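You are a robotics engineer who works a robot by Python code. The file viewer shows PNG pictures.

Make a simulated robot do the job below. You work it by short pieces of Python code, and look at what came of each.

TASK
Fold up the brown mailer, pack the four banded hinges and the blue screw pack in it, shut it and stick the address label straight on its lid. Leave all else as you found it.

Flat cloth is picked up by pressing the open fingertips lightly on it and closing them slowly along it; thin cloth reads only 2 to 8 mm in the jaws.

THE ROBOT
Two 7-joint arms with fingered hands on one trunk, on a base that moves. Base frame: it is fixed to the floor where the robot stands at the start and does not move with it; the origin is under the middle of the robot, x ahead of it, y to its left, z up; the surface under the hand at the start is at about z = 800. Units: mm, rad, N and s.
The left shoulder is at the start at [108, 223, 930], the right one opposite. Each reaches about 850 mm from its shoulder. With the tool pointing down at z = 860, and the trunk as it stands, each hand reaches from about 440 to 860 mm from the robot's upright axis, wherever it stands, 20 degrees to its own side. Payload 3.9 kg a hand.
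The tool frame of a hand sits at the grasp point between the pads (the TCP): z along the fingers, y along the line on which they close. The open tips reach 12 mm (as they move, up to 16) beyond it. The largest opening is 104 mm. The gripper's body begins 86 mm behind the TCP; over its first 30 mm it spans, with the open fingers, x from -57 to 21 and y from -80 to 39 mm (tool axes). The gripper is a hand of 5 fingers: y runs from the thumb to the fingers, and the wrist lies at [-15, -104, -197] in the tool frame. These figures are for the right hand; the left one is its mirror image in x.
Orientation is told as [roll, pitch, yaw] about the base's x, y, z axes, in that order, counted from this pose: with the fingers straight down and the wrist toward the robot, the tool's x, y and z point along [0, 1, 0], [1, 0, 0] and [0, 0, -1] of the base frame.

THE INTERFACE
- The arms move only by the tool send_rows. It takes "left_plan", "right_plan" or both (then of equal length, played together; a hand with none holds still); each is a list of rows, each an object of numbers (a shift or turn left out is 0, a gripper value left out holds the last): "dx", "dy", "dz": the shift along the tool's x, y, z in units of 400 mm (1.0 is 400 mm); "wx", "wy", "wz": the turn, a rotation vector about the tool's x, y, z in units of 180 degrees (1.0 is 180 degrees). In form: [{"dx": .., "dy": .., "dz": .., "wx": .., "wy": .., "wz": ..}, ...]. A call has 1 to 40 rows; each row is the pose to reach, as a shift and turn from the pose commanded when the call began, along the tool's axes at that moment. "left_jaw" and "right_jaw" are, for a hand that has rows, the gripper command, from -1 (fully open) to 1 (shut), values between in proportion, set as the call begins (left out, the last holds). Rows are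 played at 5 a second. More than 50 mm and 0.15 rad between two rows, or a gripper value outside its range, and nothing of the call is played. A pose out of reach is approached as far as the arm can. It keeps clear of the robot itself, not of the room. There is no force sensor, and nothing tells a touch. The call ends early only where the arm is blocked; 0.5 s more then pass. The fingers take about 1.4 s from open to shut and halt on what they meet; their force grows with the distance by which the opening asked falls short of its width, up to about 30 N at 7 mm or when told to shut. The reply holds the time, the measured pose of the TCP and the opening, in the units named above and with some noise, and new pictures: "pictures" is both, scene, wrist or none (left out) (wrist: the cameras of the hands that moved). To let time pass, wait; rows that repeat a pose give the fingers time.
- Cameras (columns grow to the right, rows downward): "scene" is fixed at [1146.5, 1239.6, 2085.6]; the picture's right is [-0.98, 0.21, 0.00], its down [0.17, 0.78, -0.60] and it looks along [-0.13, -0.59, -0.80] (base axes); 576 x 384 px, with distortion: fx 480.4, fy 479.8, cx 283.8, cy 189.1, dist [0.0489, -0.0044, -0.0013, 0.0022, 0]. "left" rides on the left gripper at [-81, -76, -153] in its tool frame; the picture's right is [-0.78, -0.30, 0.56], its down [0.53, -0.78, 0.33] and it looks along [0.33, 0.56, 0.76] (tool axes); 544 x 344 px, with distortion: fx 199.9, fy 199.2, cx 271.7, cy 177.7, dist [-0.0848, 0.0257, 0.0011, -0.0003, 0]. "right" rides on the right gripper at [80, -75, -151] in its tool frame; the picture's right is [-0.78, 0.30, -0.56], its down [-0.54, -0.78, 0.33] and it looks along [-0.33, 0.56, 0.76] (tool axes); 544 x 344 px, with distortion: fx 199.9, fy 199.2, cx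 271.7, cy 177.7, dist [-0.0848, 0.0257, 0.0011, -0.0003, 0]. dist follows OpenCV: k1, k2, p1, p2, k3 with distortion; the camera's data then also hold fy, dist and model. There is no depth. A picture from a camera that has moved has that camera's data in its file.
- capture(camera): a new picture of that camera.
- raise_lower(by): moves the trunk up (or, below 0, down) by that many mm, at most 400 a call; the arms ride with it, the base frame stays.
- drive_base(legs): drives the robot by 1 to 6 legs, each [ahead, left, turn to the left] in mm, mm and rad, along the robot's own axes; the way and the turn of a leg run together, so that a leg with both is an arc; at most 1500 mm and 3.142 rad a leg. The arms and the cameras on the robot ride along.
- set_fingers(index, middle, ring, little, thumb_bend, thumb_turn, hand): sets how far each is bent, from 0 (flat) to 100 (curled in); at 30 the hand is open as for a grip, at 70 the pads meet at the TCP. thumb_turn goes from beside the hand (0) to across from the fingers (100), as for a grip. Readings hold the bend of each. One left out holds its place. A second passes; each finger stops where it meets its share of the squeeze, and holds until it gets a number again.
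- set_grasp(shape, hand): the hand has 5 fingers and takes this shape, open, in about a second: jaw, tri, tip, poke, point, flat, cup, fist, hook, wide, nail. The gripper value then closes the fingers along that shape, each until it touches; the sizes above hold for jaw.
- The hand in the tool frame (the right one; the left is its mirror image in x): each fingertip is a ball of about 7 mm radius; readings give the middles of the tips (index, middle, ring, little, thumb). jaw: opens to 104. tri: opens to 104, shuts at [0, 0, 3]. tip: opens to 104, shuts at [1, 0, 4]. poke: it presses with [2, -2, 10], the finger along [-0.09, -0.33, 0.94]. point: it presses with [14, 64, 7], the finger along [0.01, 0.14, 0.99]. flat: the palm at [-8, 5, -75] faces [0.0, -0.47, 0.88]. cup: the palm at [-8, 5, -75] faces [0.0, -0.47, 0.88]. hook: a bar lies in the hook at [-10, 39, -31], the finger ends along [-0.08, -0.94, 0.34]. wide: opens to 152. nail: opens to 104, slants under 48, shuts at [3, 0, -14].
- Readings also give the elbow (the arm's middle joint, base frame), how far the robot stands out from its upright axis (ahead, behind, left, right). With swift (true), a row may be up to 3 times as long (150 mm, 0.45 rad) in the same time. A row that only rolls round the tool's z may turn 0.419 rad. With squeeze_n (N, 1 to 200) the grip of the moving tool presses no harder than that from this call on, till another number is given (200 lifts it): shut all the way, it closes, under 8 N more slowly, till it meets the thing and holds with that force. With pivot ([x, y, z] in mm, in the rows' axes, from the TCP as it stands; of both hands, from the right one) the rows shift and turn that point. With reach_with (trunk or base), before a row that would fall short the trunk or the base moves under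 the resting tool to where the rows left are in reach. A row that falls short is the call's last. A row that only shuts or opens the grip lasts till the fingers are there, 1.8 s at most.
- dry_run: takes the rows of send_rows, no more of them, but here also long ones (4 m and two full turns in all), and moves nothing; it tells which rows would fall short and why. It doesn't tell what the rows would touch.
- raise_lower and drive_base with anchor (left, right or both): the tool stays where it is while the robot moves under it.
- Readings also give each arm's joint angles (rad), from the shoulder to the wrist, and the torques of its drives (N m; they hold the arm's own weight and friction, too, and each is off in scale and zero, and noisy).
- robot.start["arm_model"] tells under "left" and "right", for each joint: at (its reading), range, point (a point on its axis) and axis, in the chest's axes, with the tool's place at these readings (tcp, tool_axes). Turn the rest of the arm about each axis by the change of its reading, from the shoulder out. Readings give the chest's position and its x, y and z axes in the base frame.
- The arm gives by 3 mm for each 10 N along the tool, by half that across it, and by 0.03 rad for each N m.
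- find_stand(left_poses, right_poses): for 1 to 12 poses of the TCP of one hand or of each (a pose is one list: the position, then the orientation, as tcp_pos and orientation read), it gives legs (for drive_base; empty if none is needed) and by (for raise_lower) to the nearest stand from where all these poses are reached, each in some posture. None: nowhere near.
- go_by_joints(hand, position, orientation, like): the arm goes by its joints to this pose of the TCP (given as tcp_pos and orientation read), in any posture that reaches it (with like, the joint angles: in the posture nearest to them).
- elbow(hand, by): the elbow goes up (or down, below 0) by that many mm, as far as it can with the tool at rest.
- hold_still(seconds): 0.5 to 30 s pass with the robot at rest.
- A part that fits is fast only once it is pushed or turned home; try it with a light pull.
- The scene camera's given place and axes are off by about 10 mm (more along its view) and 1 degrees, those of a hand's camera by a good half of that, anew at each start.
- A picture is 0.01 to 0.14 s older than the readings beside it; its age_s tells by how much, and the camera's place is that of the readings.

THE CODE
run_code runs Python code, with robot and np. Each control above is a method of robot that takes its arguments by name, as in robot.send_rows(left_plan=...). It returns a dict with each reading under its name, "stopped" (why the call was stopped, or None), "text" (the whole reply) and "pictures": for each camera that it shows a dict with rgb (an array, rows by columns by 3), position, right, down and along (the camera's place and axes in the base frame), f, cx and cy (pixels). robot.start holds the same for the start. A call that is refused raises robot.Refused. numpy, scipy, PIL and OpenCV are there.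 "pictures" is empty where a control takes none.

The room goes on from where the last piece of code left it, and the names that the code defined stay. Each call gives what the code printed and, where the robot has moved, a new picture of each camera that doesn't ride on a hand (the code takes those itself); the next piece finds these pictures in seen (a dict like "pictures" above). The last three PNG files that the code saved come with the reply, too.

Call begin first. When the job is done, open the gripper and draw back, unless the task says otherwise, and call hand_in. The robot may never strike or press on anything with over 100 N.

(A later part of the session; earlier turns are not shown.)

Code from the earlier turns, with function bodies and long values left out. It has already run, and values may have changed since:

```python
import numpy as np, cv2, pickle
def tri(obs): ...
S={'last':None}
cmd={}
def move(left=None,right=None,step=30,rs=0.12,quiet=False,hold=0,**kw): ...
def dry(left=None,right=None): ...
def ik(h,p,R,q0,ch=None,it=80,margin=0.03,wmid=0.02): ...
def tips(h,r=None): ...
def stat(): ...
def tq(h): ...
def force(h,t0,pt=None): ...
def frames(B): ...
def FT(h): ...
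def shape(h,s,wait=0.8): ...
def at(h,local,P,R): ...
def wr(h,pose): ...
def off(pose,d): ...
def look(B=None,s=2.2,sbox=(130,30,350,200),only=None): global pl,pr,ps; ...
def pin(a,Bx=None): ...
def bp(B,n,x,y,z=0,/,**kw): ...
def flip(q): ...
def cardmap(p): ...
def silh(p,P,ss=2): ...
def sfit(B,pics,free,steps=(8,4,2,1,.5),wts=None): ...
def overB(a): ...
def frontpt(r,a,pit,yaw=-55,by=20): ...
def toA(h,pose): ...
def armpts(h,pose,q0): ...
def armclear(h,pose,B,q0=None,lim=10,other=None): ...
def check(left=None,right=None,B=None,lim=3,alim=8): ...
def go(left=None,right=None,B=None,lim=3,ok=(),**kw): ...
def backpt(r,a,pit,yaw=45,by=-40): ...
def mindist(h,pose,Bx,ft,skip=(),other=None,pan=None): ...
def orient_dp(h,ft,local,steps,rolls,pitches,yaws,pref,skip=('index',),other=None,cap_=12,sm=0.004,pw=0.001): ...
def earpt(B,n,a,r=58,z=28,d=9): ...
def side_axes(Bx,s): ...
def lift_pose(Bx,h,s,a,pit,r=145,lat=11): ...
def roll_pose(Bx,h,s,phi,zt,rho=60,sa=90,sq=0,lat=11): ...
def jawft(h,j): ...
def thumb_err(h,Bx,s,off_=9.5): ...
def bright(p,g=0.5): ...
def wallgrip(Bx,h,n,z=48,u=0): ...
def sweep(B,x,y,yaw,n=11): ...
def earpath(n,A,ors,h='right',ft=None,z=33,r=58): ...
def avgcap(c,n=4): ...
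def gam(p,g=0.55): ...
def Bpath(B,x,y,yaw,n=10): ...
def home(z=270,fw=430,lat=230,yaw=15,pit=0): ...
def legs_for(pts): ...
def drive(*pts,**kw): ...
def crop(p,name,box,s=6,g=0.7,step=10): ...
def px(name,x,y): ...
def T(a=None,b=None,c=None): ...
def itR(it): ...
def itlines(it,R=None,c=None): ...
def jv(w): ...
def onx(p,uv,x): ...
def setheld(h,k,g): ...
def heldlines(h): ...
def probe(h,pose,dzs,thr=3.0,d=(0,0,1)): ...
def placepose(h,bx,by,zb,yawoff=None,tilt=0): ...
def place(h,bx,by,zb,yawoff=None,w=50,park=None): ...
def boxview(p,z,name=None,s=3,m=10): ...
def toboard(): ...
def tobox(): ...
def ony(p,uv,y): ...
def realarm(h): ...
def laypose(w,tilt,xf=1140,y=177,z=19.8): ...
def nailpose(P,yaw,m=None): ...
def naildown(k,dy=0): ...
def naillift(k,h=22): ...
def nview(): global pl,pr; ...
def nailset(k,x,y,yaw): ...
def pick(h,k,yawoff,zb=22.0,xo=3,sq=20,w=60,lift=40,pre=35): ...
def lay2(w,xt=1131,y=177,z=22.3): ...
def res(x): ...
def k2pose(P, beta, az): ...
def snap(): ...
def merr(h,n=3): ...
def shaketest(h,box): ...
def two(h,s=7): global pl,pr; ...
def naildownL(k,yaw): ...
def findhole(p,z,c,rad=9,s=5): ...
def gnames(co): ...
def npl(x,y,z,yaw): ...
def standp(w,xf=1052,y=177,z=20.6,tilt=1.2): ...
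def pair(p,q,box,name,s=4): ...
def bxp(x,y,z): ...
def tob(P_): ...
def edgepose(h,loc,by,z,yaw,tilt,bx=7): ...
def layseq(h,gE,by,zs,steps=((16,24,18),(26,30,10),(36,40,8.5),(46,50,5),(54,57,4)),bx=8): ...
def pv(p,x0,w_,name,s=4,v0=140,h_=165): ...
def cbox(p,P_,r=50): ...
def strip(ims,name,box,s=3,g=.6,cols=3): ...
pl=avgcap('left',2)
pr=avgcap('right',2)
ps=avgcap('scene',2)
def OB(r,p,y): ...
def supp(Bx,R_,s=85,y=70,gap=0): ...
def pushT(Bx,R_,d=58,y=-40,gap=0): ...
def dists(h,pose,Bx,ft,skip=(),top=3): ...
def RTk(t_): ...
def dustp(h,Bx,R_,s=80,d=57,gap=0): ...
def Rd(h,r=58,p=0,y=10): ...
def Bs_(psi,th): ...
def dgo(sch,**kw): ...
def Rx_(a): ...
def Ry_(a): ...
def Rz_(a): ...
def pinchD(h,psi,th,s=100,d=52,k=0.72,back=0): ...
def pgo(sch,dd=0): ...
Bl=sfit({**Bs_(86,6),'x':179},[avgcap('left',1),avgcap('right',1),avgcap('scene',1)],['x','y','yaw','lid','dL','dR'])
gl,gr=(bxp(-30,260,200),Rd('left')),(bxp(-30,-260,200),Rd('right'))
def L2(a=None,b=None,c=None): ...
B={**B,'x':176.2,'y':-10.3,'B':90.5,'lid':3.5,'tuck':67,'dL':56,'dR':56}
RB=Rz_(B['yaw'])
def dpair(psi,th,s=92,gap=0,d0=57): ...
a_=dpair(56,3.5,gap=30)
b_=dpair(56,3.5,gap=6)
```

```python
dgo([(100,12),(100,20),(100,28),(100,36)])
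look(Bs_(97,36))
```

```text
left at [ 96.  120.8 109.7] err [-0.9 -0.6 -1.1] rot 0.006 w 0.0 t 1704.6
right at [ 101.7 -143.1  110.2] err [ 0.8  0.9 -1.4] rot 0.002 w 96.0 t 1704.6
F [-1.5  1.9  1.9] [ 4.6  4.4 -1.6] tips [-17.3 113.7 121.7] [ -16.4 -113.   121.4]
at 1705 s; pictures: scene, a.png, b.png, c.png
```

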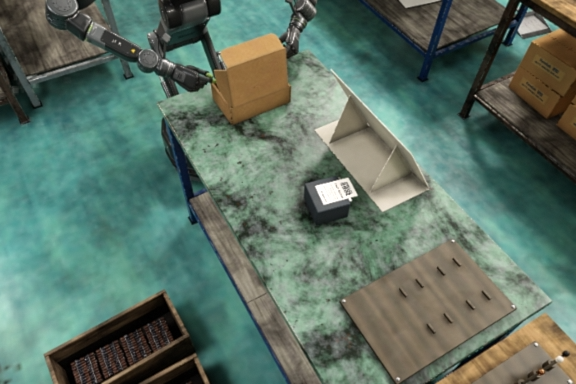

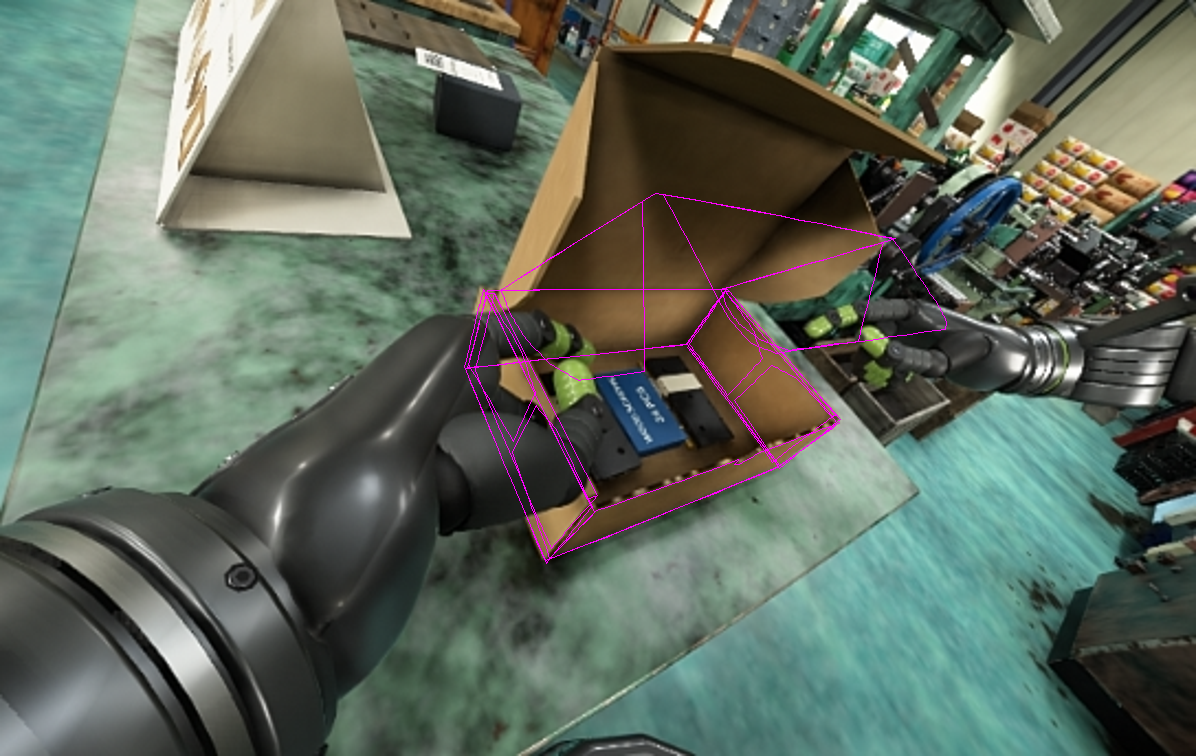

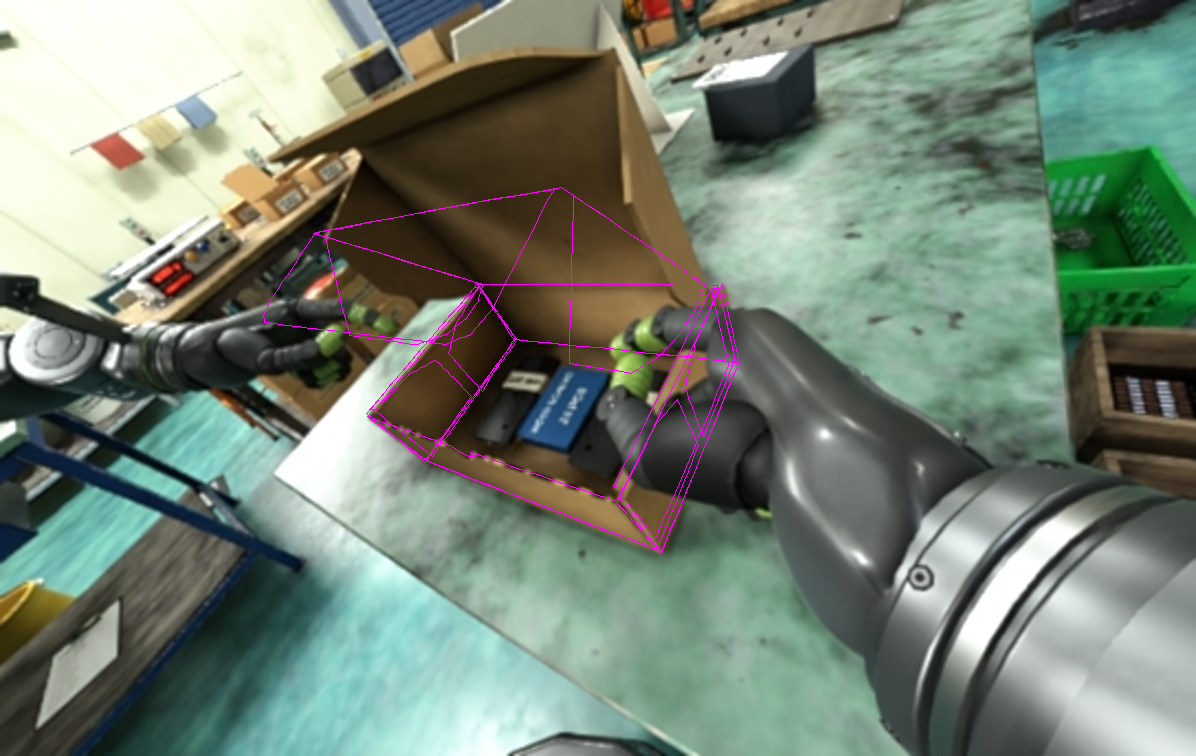

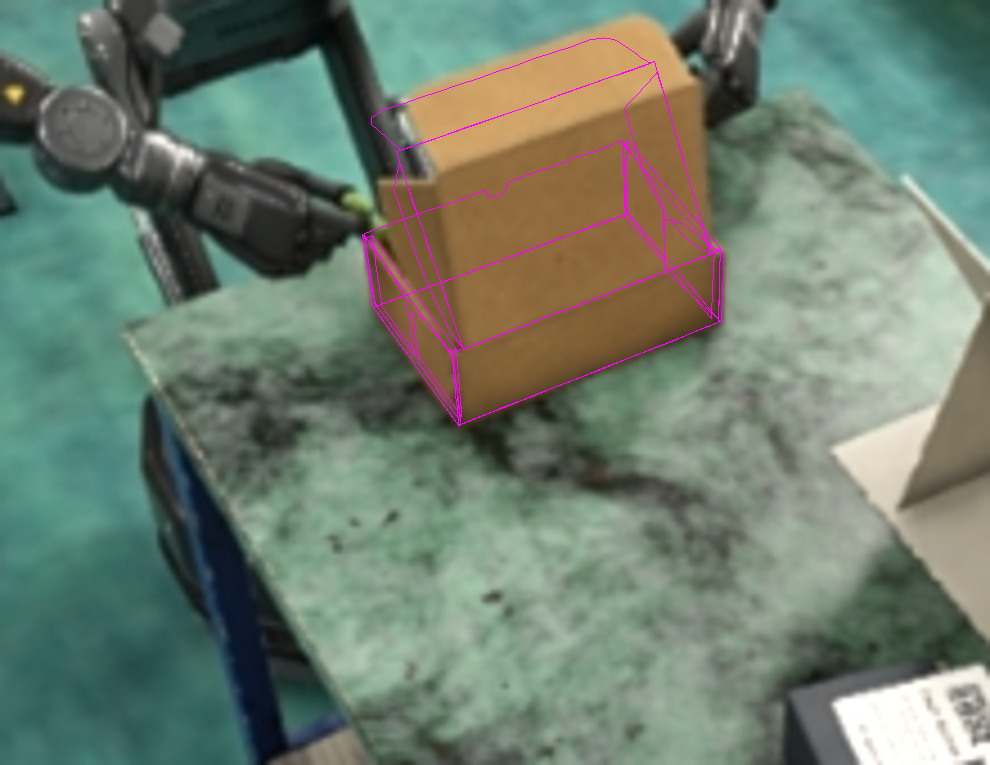

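```python
go(left=[off(cmd['left'],RB@[-15,50,15]),(bxp(0,270,190),Rd('left'))],right=[off(cmd['right'],RB@[-15,-50,15]),(bxp(0,-270,190),Rd('right'))],step=15)
shape('left','tip'); shape('right','tip'); move(left=(None,None),right=(None,None),left_jaw=jv(52),right_jaw=jv(52),hold=5,quiet=True)
fL,fR=FT('left'),FT('right'); print(fL.round(1).tolist(),fR.round(1).tolist())
look({**B,'dL':66,'dR':68}); Bl=sfit({**B,'dL':66,'dR':68,'lid':5},[pl,pr,ps],['x','y','yaw','lid','tuck']); look(Bl)
```

```text
left at [172.2 259.2 190.3] err [-0.2 -0.5  0.3] rot 0.007 w 0.0 t 1708.0
right at [ 181.3 -279.4  189.7] err [ 1.4  0.8 -0.3] rot 0.003 w 96.0 t 1708.0
[[0.3, 31.1, 3.1], [9.8, -3.7, -46.9], [24.7, -6.9, -55.0], [36.9, -8.1, -62.1], [-0.4, -34.1, 2.9]] [[0.1, 32.9, 3.9], [-9.5, -4.1, -46.5], [-25.2, -6.4, -54.7], [-37.2, -8.0, -61.9], [0.4, -33.6, 3.3]]
{'x': 176.95, 'y': -10.3, 'yaw': 0.8, 'lid': 8.5, 'tuck': 66.5}
at 1714 s; pictures: scene, a.png, b.png, c.png
```

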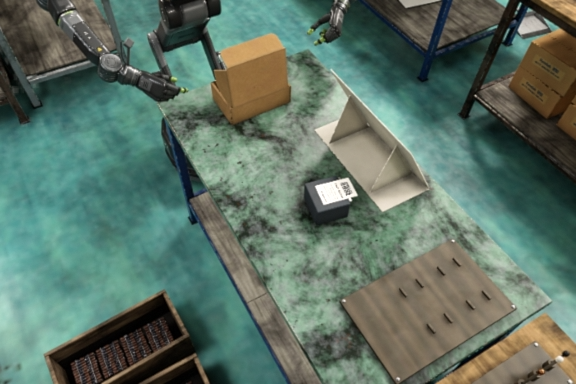

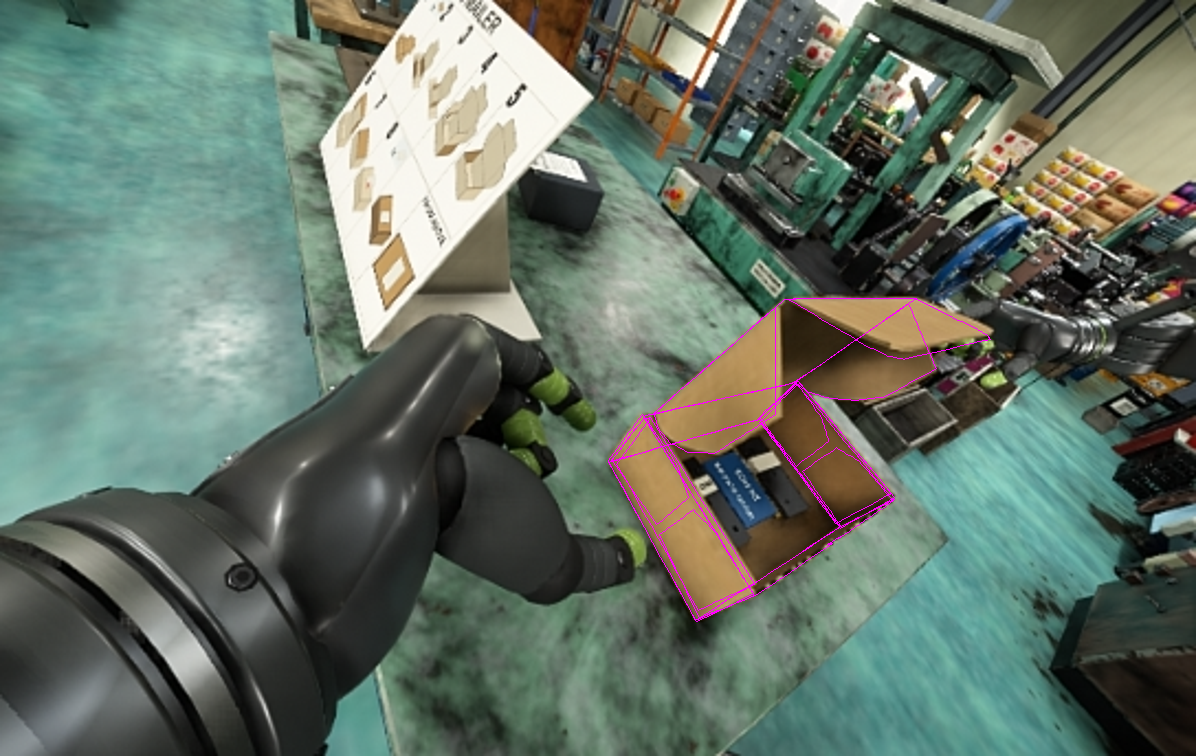

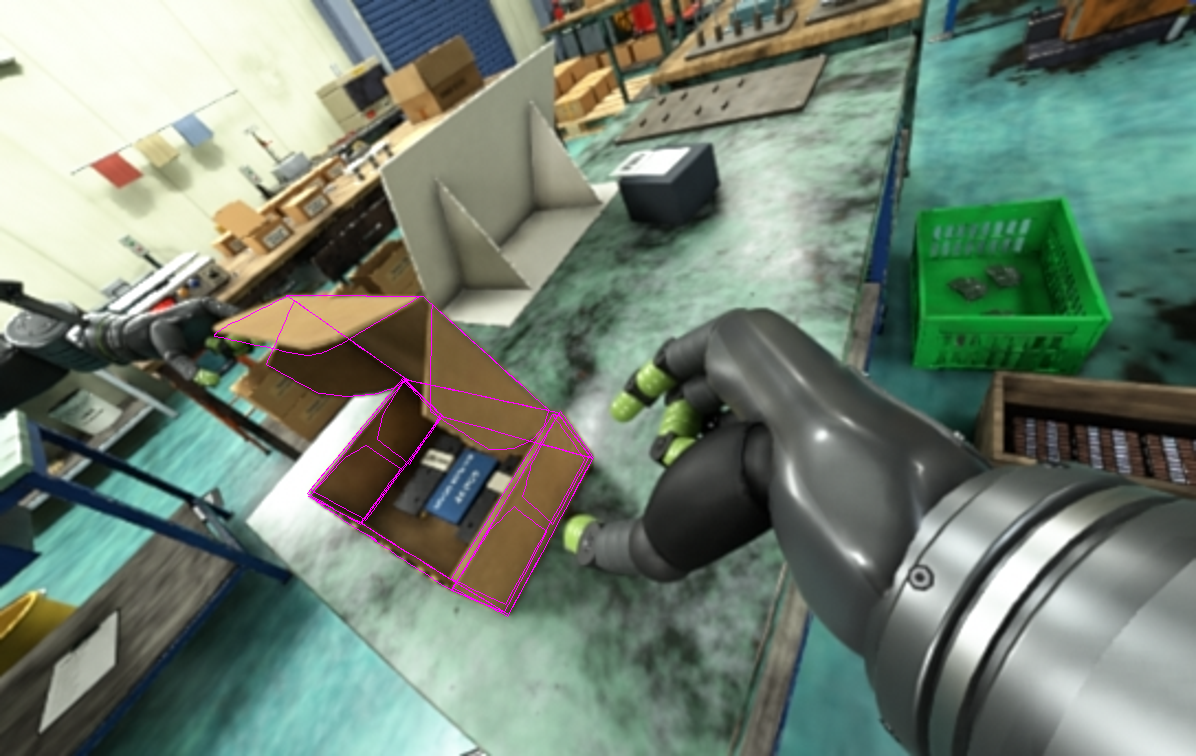

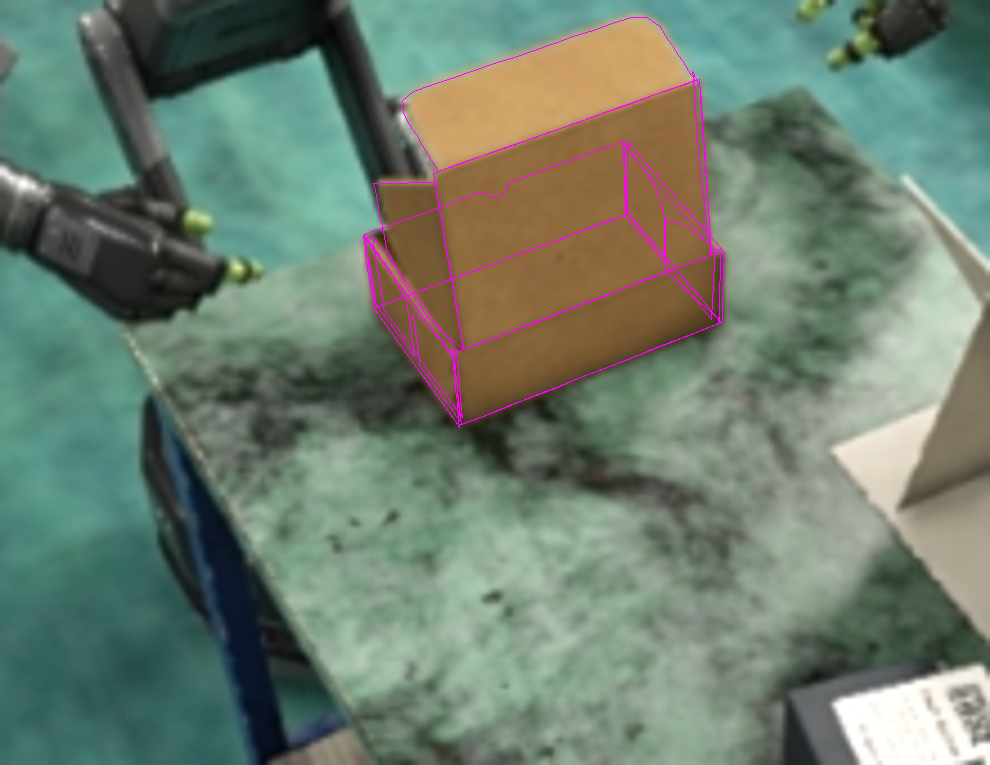

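```python
B={**Bl,'x':176.6,'dL':66,'dR':68,'lid':8.5}; RB=Rz_(B['yaw'])
def cgrip(h,th,psi=100,s=108,d=52,gam_=30,out=0,lift=0,ds=0):
    sg=1 if h=='left' else -1; ft=fL if h=='left' else fR; Bx=Bs_(psi,th); F_=frames(Bx)['lid']
    Tn=np.array([161+s,sg*(115+d*np.cos(np.radians(psi))+8.5*np.sin(np.radians(psi))),d*np.sin(np.radians(psi))-8.5*np.cos(np.radians(psi))])
    D_=np.linalg.norm(ft[0]-ft[4]); dz_=-8.5-Tn[2]; dy_=-sg*np.sqrt(D_**2-dz_**2-ds**2)
    y_=np.array([ds,dy_,dz_])/D_
    z_=np.array([-np.sin(np.radians(gam_)),-sg*np.cos(np.radians(gam_)),0]); z_-=y_*(y_@z_); z_/=np.linalg.norm(z_)
    R_=F_[0]@np.c_[np.cross(y_,z_),y_,z_]
    return at(h,ft[4],F_[0]@(Tn+[0,sg*out,-lift])+F_[1],R_)
for th,gm in ((8.5,30),(20,35),(30,40),(40,45),(50,48),(58,50)):
    g=cgrip('right',th,gam_=gm); q_,e_,er_,_=ik('right',g[0],g[1],np.array(S['last']['right_joint angles']))
    print(th,dists('right',g,Bs_(100,th),fR,top=4),tob(wr('right',g)).round(),round(e_,1),np.round(q_,2))
for o_ in (10,20,30,45): print(o_,dists('right',cgrip('right',8.5,out=o_,lift=4),B,fR,top=3))
```

```text
8.5 [(-0.6, 'lid:index'), (-0.5, 'dR:thumb'), (30.4, 'tuck:index'), (90.0, 'iR:thumb')] [   2. -306.  272.] 0.0 [ 1.7   0.75 -2.09  1.38  0.12  0.55  2.42]
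20 [(-0.6, 'lid:index'), (-0.5, 'dR:thumb'), (26.8, 'tuck:index'), (74.3, 'iR:thumb')] [ -43. -297.  266.] 0.0 [ 1.65  0.86 -2.01  1.6   0.1   0.32  2.15]
30 [(-0.6, 'lid:index'), (-0.5, 'dR:thumb'), (23.1, 'tuck:index'), (58.0, 'iR:thumb')] [ -84. -288.  252.] 0.0 [ 1.49  0.96 -1.83  1.77  0.1   0.11  1.85]
40 [(-0.6, 'lid:index'), (-0.5, 'dR:thumb'), (19.8, 'tuck:index'), (39.6, 'iR:thumb')] [-124. -277.  228.] 0.0 [ 1.14  1.01 -1.48  1.89 -0.02 -0.06  1.61]
50 [(-0.6, 'lid:index'), (-0.5, 'dR:thumb'), (18.0, 'tuck:index'), (20.0, 'iR:thumb')] [-154. -270.  193.] 0.0 [ 0.7   0.97 -1.08  1.94 -0.22 -0.09  1.43]
58 [(-0.6, 'lid:index'), (-0.5, 'dR:thumb'), (4.2, 'iR:thumb'), (4.2, 'tR:thumb')] [-172. -266.  160.] 0.0 [ 0.4   0.86 -0.79  1.94 -0.35 -0.03  1.26]
10 [(-8.9, 'dR:thumb'), (3.4, 'lid:index'), (36.6, 'tuck:index')]
20 [(-8.7, 'dR:thumb'), (3.4, 'lid:index'), (38.9, 'tuck:index')]
30 [(-0.0, 'dR:thumb'), (3.7, 'lid:index'), (41.7, 'tuck:index')]
45 [(12.8, 'dR:index'), (12.8, 'lid:index'), (47.6, 'tuck:index')]
at 1714 s; pictures: none, as the robot has not moved
```

```python
def gm_(th): return np.interp(th,[8,20,30,40,50,58],[30,36,42,48,52,55])
def cpair(th,**kw): return cgrip('left',th,gam_=gm_(th),**kw),cgrip('right',th,gam_=gm_(th),**kw)
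A_=[cpair(8.5,out=o_,lift=4) for o_ in (75,45,25,0)]; C_=[cpair(th) for th in (8.5,15,22,30,38,45,52)]
print(dry(left=[a_[0] for a_ in A_+C_],right=[a_[1] for a_ in A_+C_]))
go(left=[a_[0] for a_ in A_[:2]],right=[a_[1] for a_ in A_[:2]],B=B,step=15,rs=0.08,hold=2); tL0,tR0=tq('left'),tq('right')
go(left=[a_[0] for a_ in A_[2:]],right=[a_[1] for a_ in A_[2:]],step=5,hold=2)
def rep(): print('F',force('left',tL0).round(1),force('right',tR0).round(1),[tob(q_).round(1).tolist() for q_ in tips('left')[[0,4]]],[tob(q_).round(1).tolist() for q_ in tips('right')[[0,4]]])
rep(); stat(); look(Bs_(98,8.5))
```

```text
every row is in reach
left fingertips at the last pose, as now bent (base frame): [[864.0, -174.0, 953.0], [832.0, -228.0, 958.0], [814.0, -230.0, 959.0], [801.0, -231.0, 962.0], [854.0, -218.0, 904.0]]
right fingertips at the last pose, as now bent (base frame): [[1033.0, -119.0, 952.0], [1092.0, -143.0, 959.0], [1107.0, -133.0, 960.0], [1118.0, -125.0, 963.0], [1070.0, -146.0, 904.0]]
left at [222.8 141.1 185.7] err [ 0.1  0.7 -0.2] rot 0.004 w 50.7 t 1716.8
right at [ 227.4 -155.7  185.6] err [ 1.4  2.9 -0.4] rot 0.006 w 51.4 t 1716.8
left at [223.4  96.4 184.5] err [ 0.1  1.  -1.4] rot 0.006 w 51.9 t 1719.1
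right at [ 225.2 -112.2  185.5] err [-0.1  1.3 -0.5] rot 0.006 w 51.5 t 1719.1
F [-1.   2.2  0. ] [-0.6 -1.8  1. ] [[76.5, 92.8, 187.1], [16.2, 115.9, 178.4]] [[76.0, -86.5, 188.0], [15.8, -113.2, 179.1]]
left [223.4  96.4 184.5] [-55.1  -8.5 -19.9] tip 51.9 [50.0, 93.0, 95.0, 96.0, 50.0, 100.0] q [1.138, 0.822, -1.178, 1.412, 2.243, -0.695, -0.052] elbow [-103.  430.  283.]
right [ 225.2 -112.2  185.5] [53.9 -8.2 24.4] tip 51.5 [50.0, 93.0, 95.0, 96.0, 50.0, 100.0] q [1.717, 0.738, -2.108, 1.377, 0.136, 0.56, 2.412] elbow [ -56. -451.  398.]
robot [-330.988  -25.805    0.011] chest [-351.  -22.  382.] tilt 0.036 [-297.0, 95.0] t 1719.1
at 1719 s; pictures: scene, a.png, b.png, c.png
```

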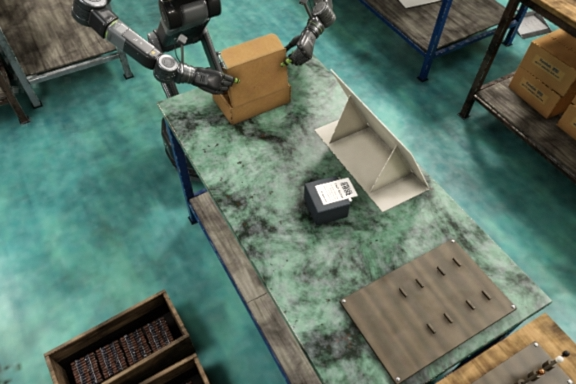

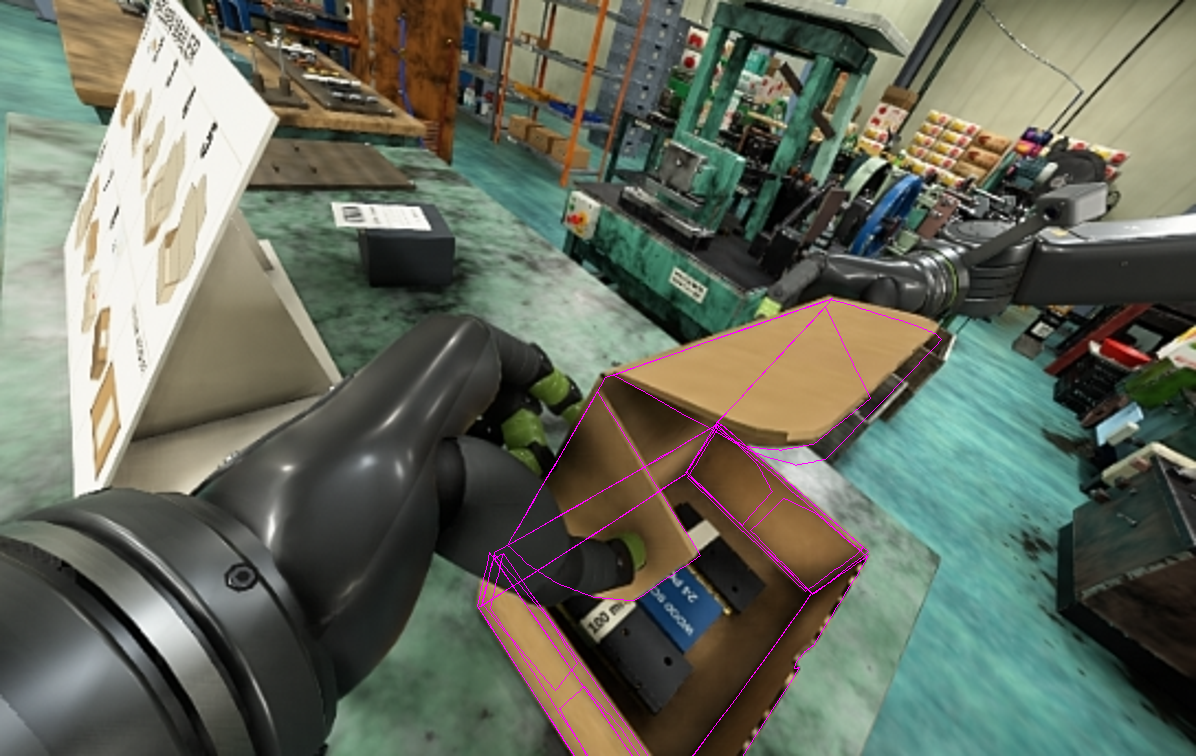

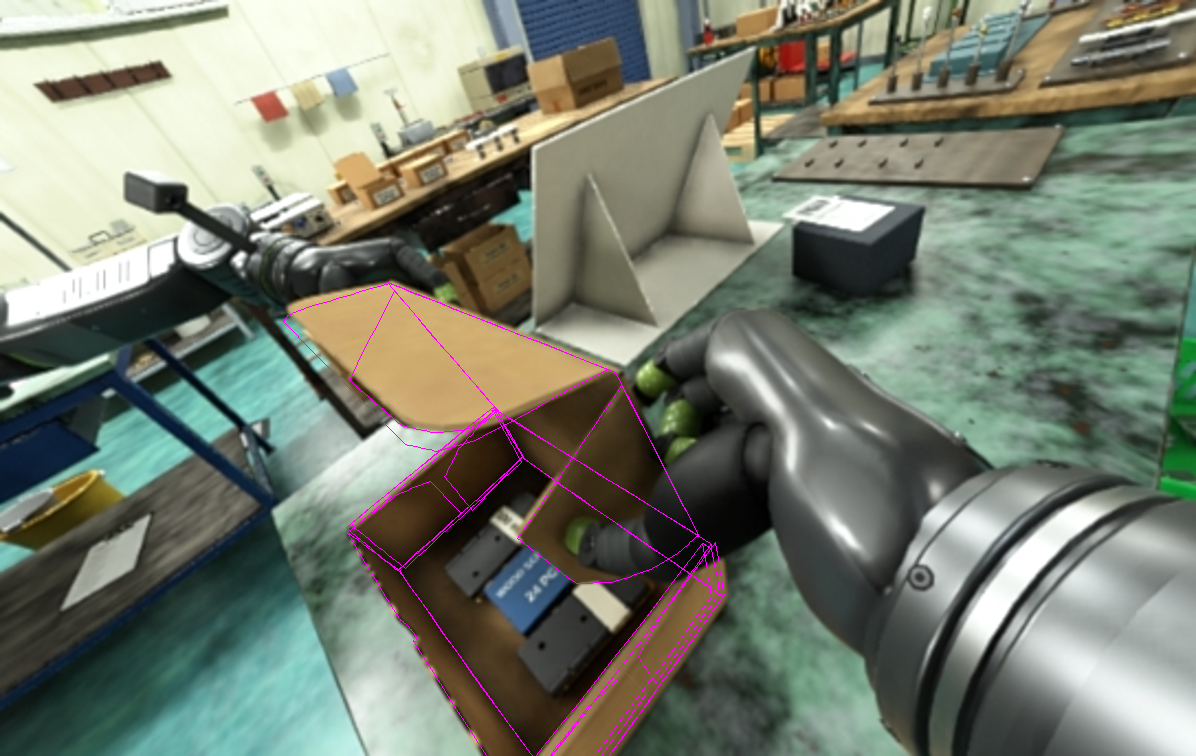

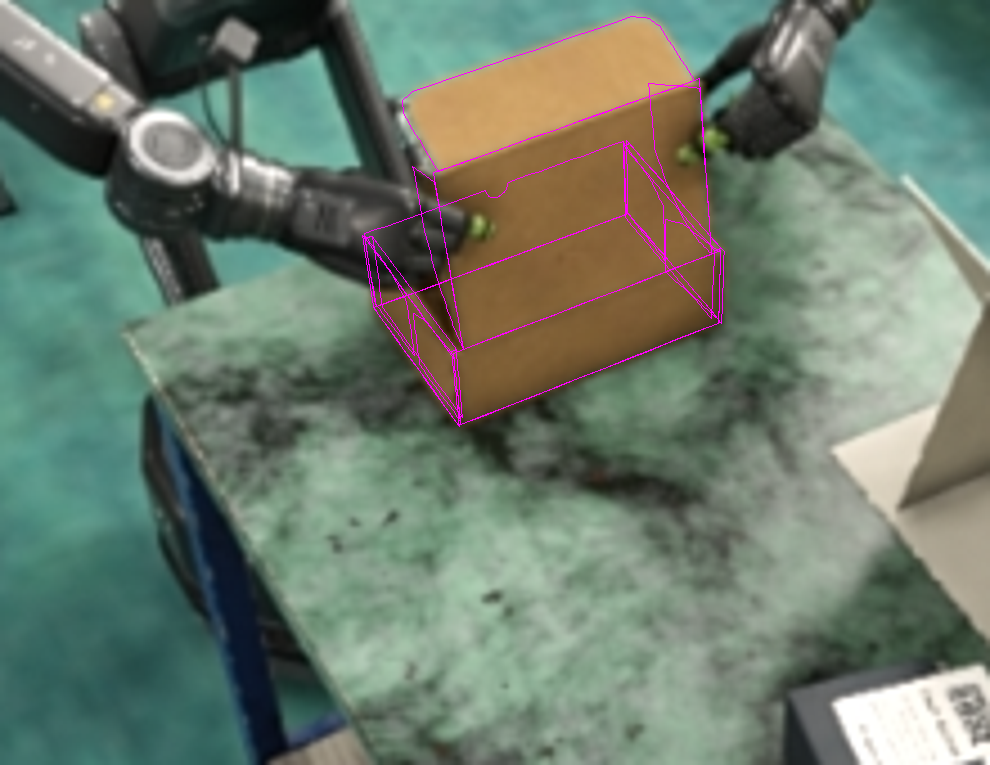

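```python
def cgo(ths):
    C_=[cpair(th) for th in ths]; go(left=[a_[0] for a_ in C_],right=[a_[1] for a_ in C_],step=5,rs=0.04,hold=2); rep()
cgo((10,15,22,29,35)); look(Bs_(98,35))
```

```text
left at [175.9  94.1 158.2] err [-0.1 -0.3 -0.2] rot 0.005 w 52.3 t 1723.8
right at [ 178.7 -112.8  158.8] err [0.7 1.  0.7] rot 0.002 w 51.7 t 1723.8
F [-8.2  6.4  1.4] [2.3 0.2 1.1] [[26.3, 89.3, 173.8], [-24.4, 113.5, 138.2]] [[26.0, -87.1, 173.5], [-24.1, -113.4, 138.5]]
at 1724 s; pictures: scene, a.png, b.png, c.png
```

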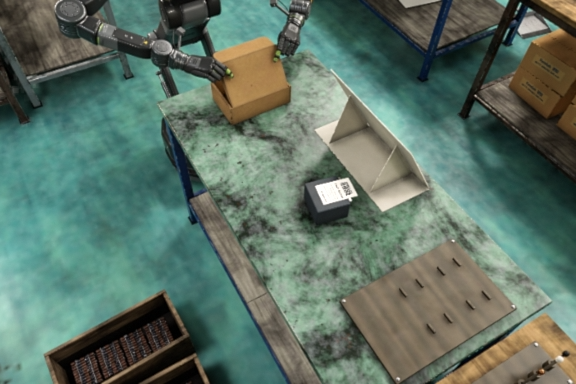

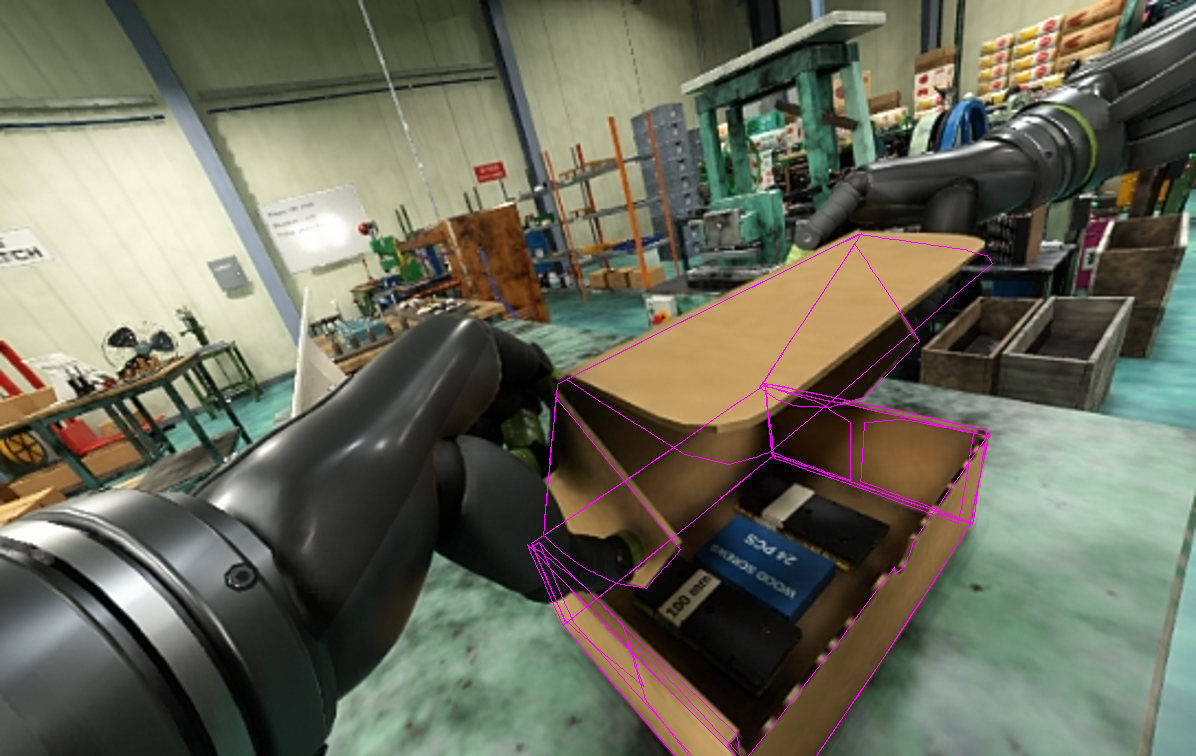

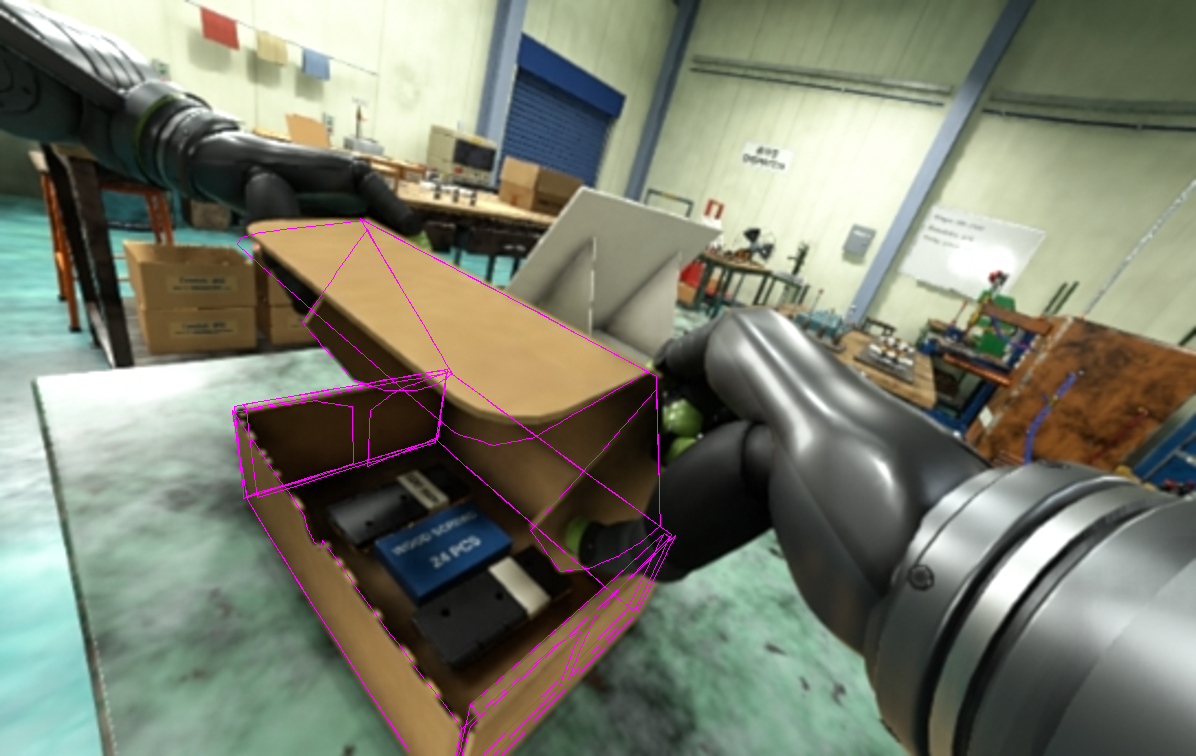

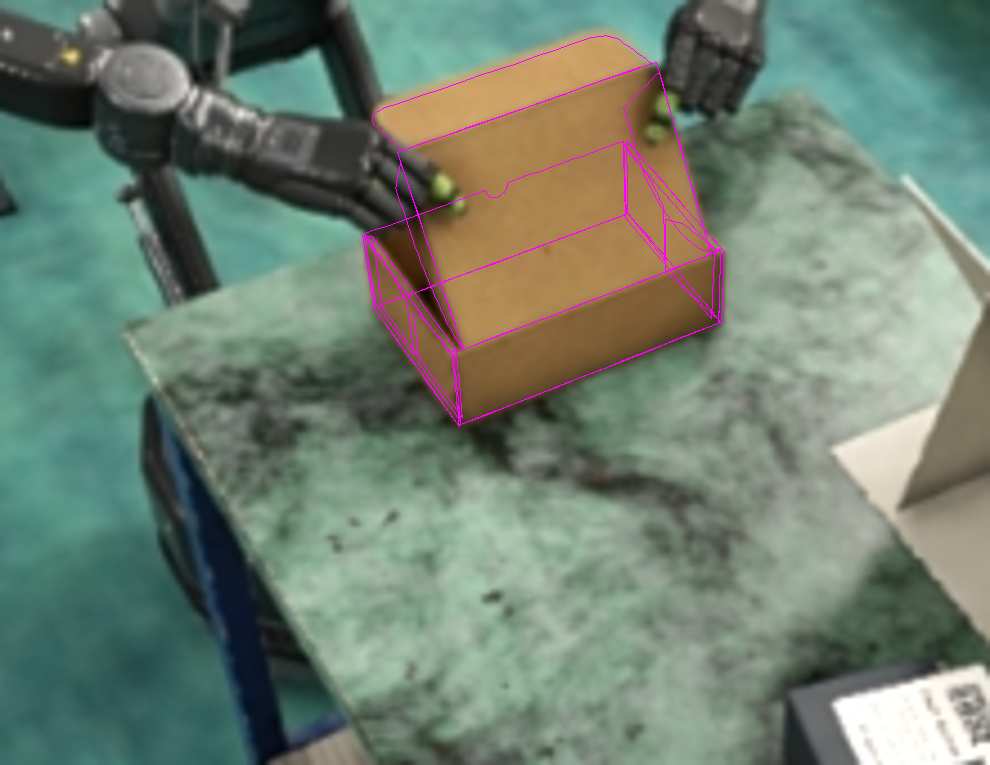

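```python
cgo((42,49,55))
A_=[cpair(55,out=o_) for o_ in (6,12)]; go(left=[a_[0] for a_ in A_],right=[a_[1] for a_ in A_],step=4,hold=1); rep()
A_=[cpair(55,out=o_,lift=l_) for o_,l_ in ((15,6),(17,14),(20,25))]; go(left=[a_[0] for a_ in A_],right=[a_[1] for a_ in A_],step=4,hold=2); rep()
look(Bs_(89,50)); Bl=sfit({**Bs_(89,48),'tuck':61},[pl,pr,ps],['x','y','yaw','lid','tuck']); look(Bl)
```

```text
left at [153.6  93.8 125.9] err [-0.2  0.  -0.5] rot 0.004 w 52.2 t 1727.1
right at [ 157.5 -115.2  125.8] err [ 1.6 -1.4 -0.1] rot 0.004 w 52.5 t 1727.1
F [14.8 -5.2 -2.9] [ 23.1  17.6 -10.5] [[-2.3, 89.9, 149.2], [-38.1, 114.5, 98.7]] [[-1.2, -89.7, 148.2], [-36.5, -115.7, 98.2]]
left at [153.7 106.  127.2] err [0.1 0.2 0.8] rot 0.006 w 52.6 t 1728.5
right at [ 157.1 -125.1  125.2] err [ 1.   0.7 -0.7] rot 0.004 w 52.3 t 1728.5
F [14.9 -7.8 -2.9] [ 22.   24.8 -10.2] [[-2.1, 102.2, 150.5], [-38.6, 126.1, 99.3]] [[-2.2, -99.9, 147.8], [-37.1, -125.7, 97.6]]
left at [166.4 113.6 147.6] err [-1.3 -0.4  0.6] rot 0.006 w 52.7 t 1730.7
right at [ 170.7 -133.1  146.2] err [ 0.4  0.5 -0.3] rot 0.005 w 51.3 t 1730.7
F [15.3 -8.9 -4.2] [16.9 19.4 -9.1] [[10.7, 109.6, 170.9], [-24.3, 133.9, 119.6]] [[11.8, -107.2, 167.8], [-23.6, -133.9, 118.6]]
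{'x': 173.35, 'y': -9.55, 'yaw': 0.3, 'lid': 42.0, 'tuck': 64.0}
at 1731 s; pictures: scene, a.png, b.png, c.png
```

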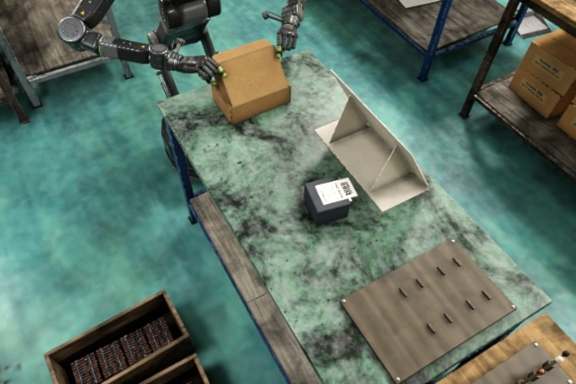

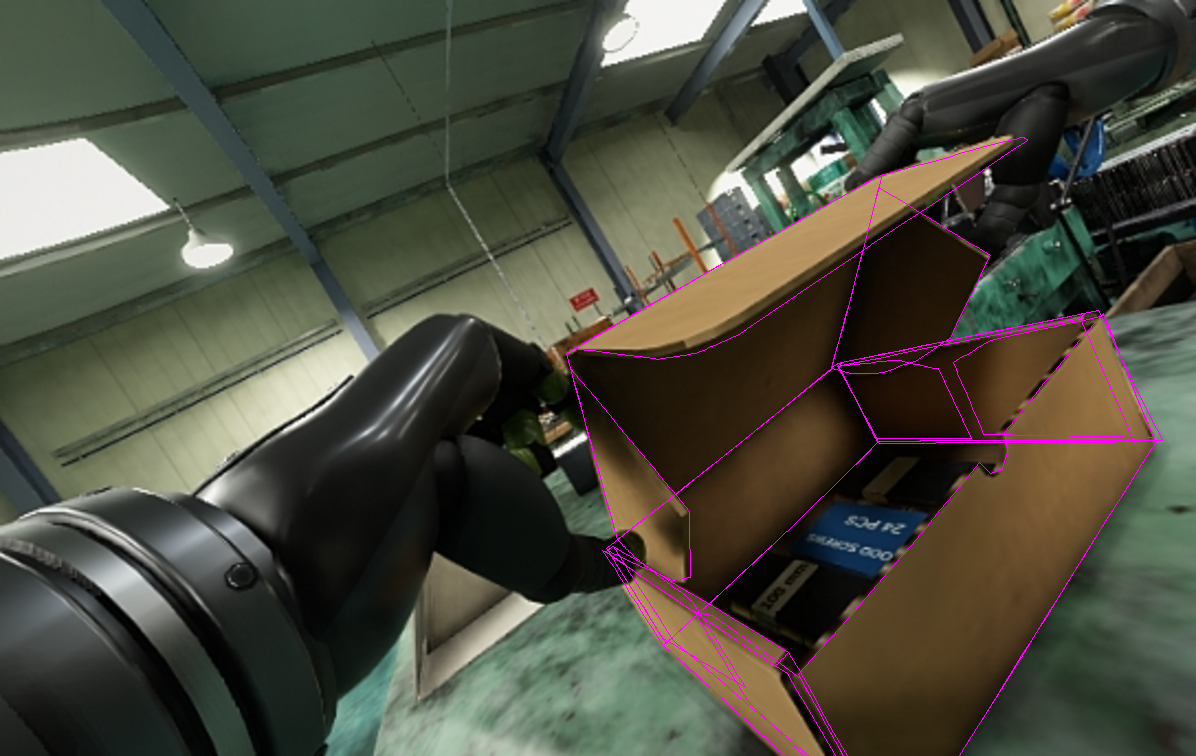

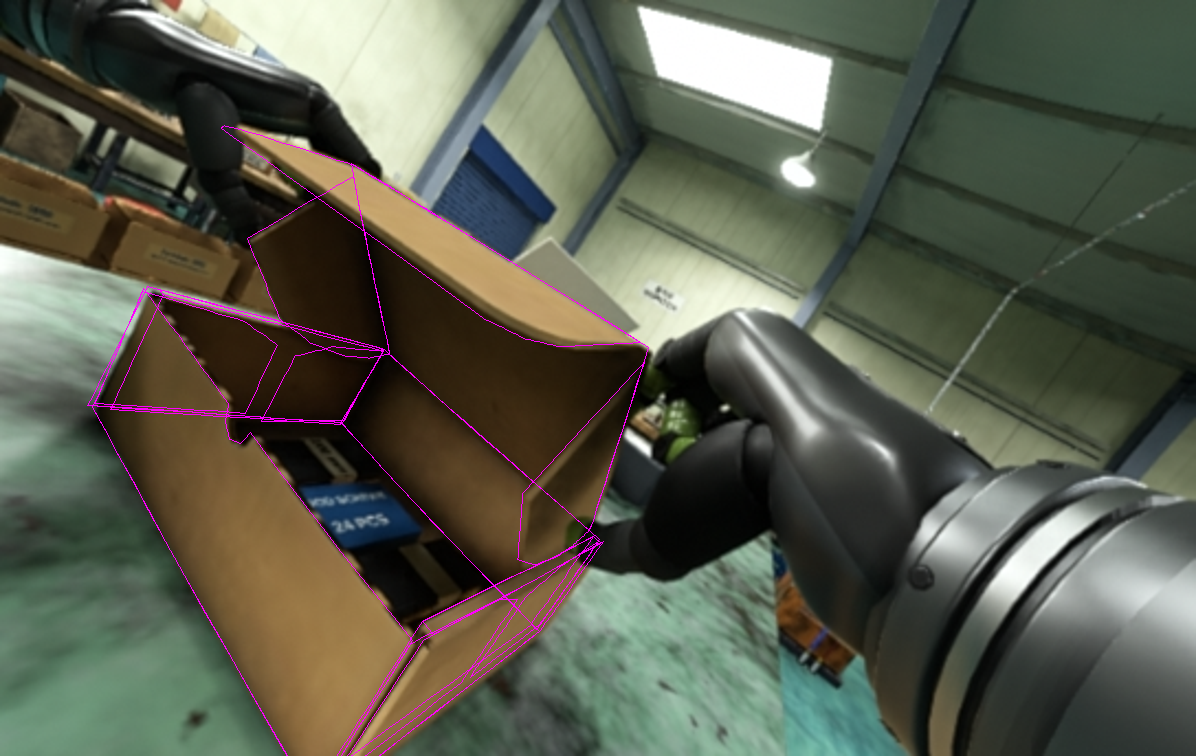

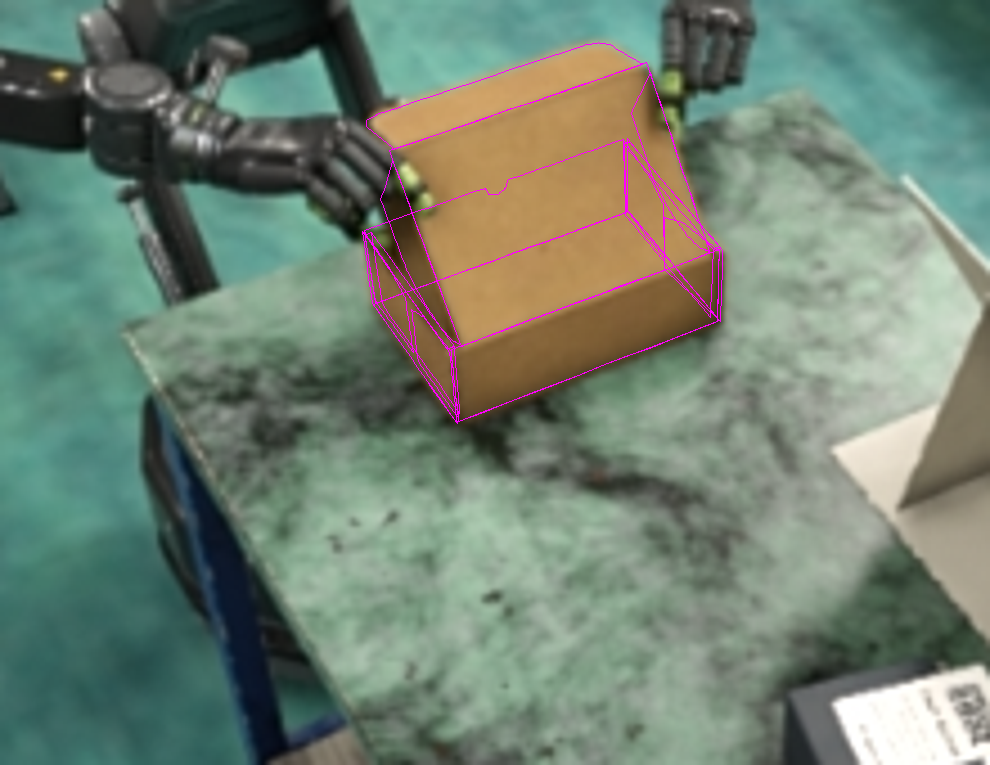

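```python
A_=[cpair(th,out=12,lift=0) for th in (41,37,33,29)]; go(left=[a_[0] for a_ in A_],right=[a_[1] for a_ in A_],step=4,rs=0.04,hold=2)
look(Bl); Bl=sfit({**Bl,'lid':37},[pl,pr,ps],['x','y','yaw','lid','tuck']); look(Bl)
```

```text
left at [184.5 107.2 165.5] err [ 0.1  0.6 -0.7] rot 0.004 w 52.7 t 1734.7
right at [ 187.1 -123.6  164.5] err [ 0.2  2.2 -1.5] rot 0.005 w 51.0 t 1734.7
{'x': 174.85, 'y': -9.55, 'yaw': 0.3, 'lid': 35.0, 'tuck': 63.0}
at 1735 s; pictures: scene, a.png, b.png, c.png
```

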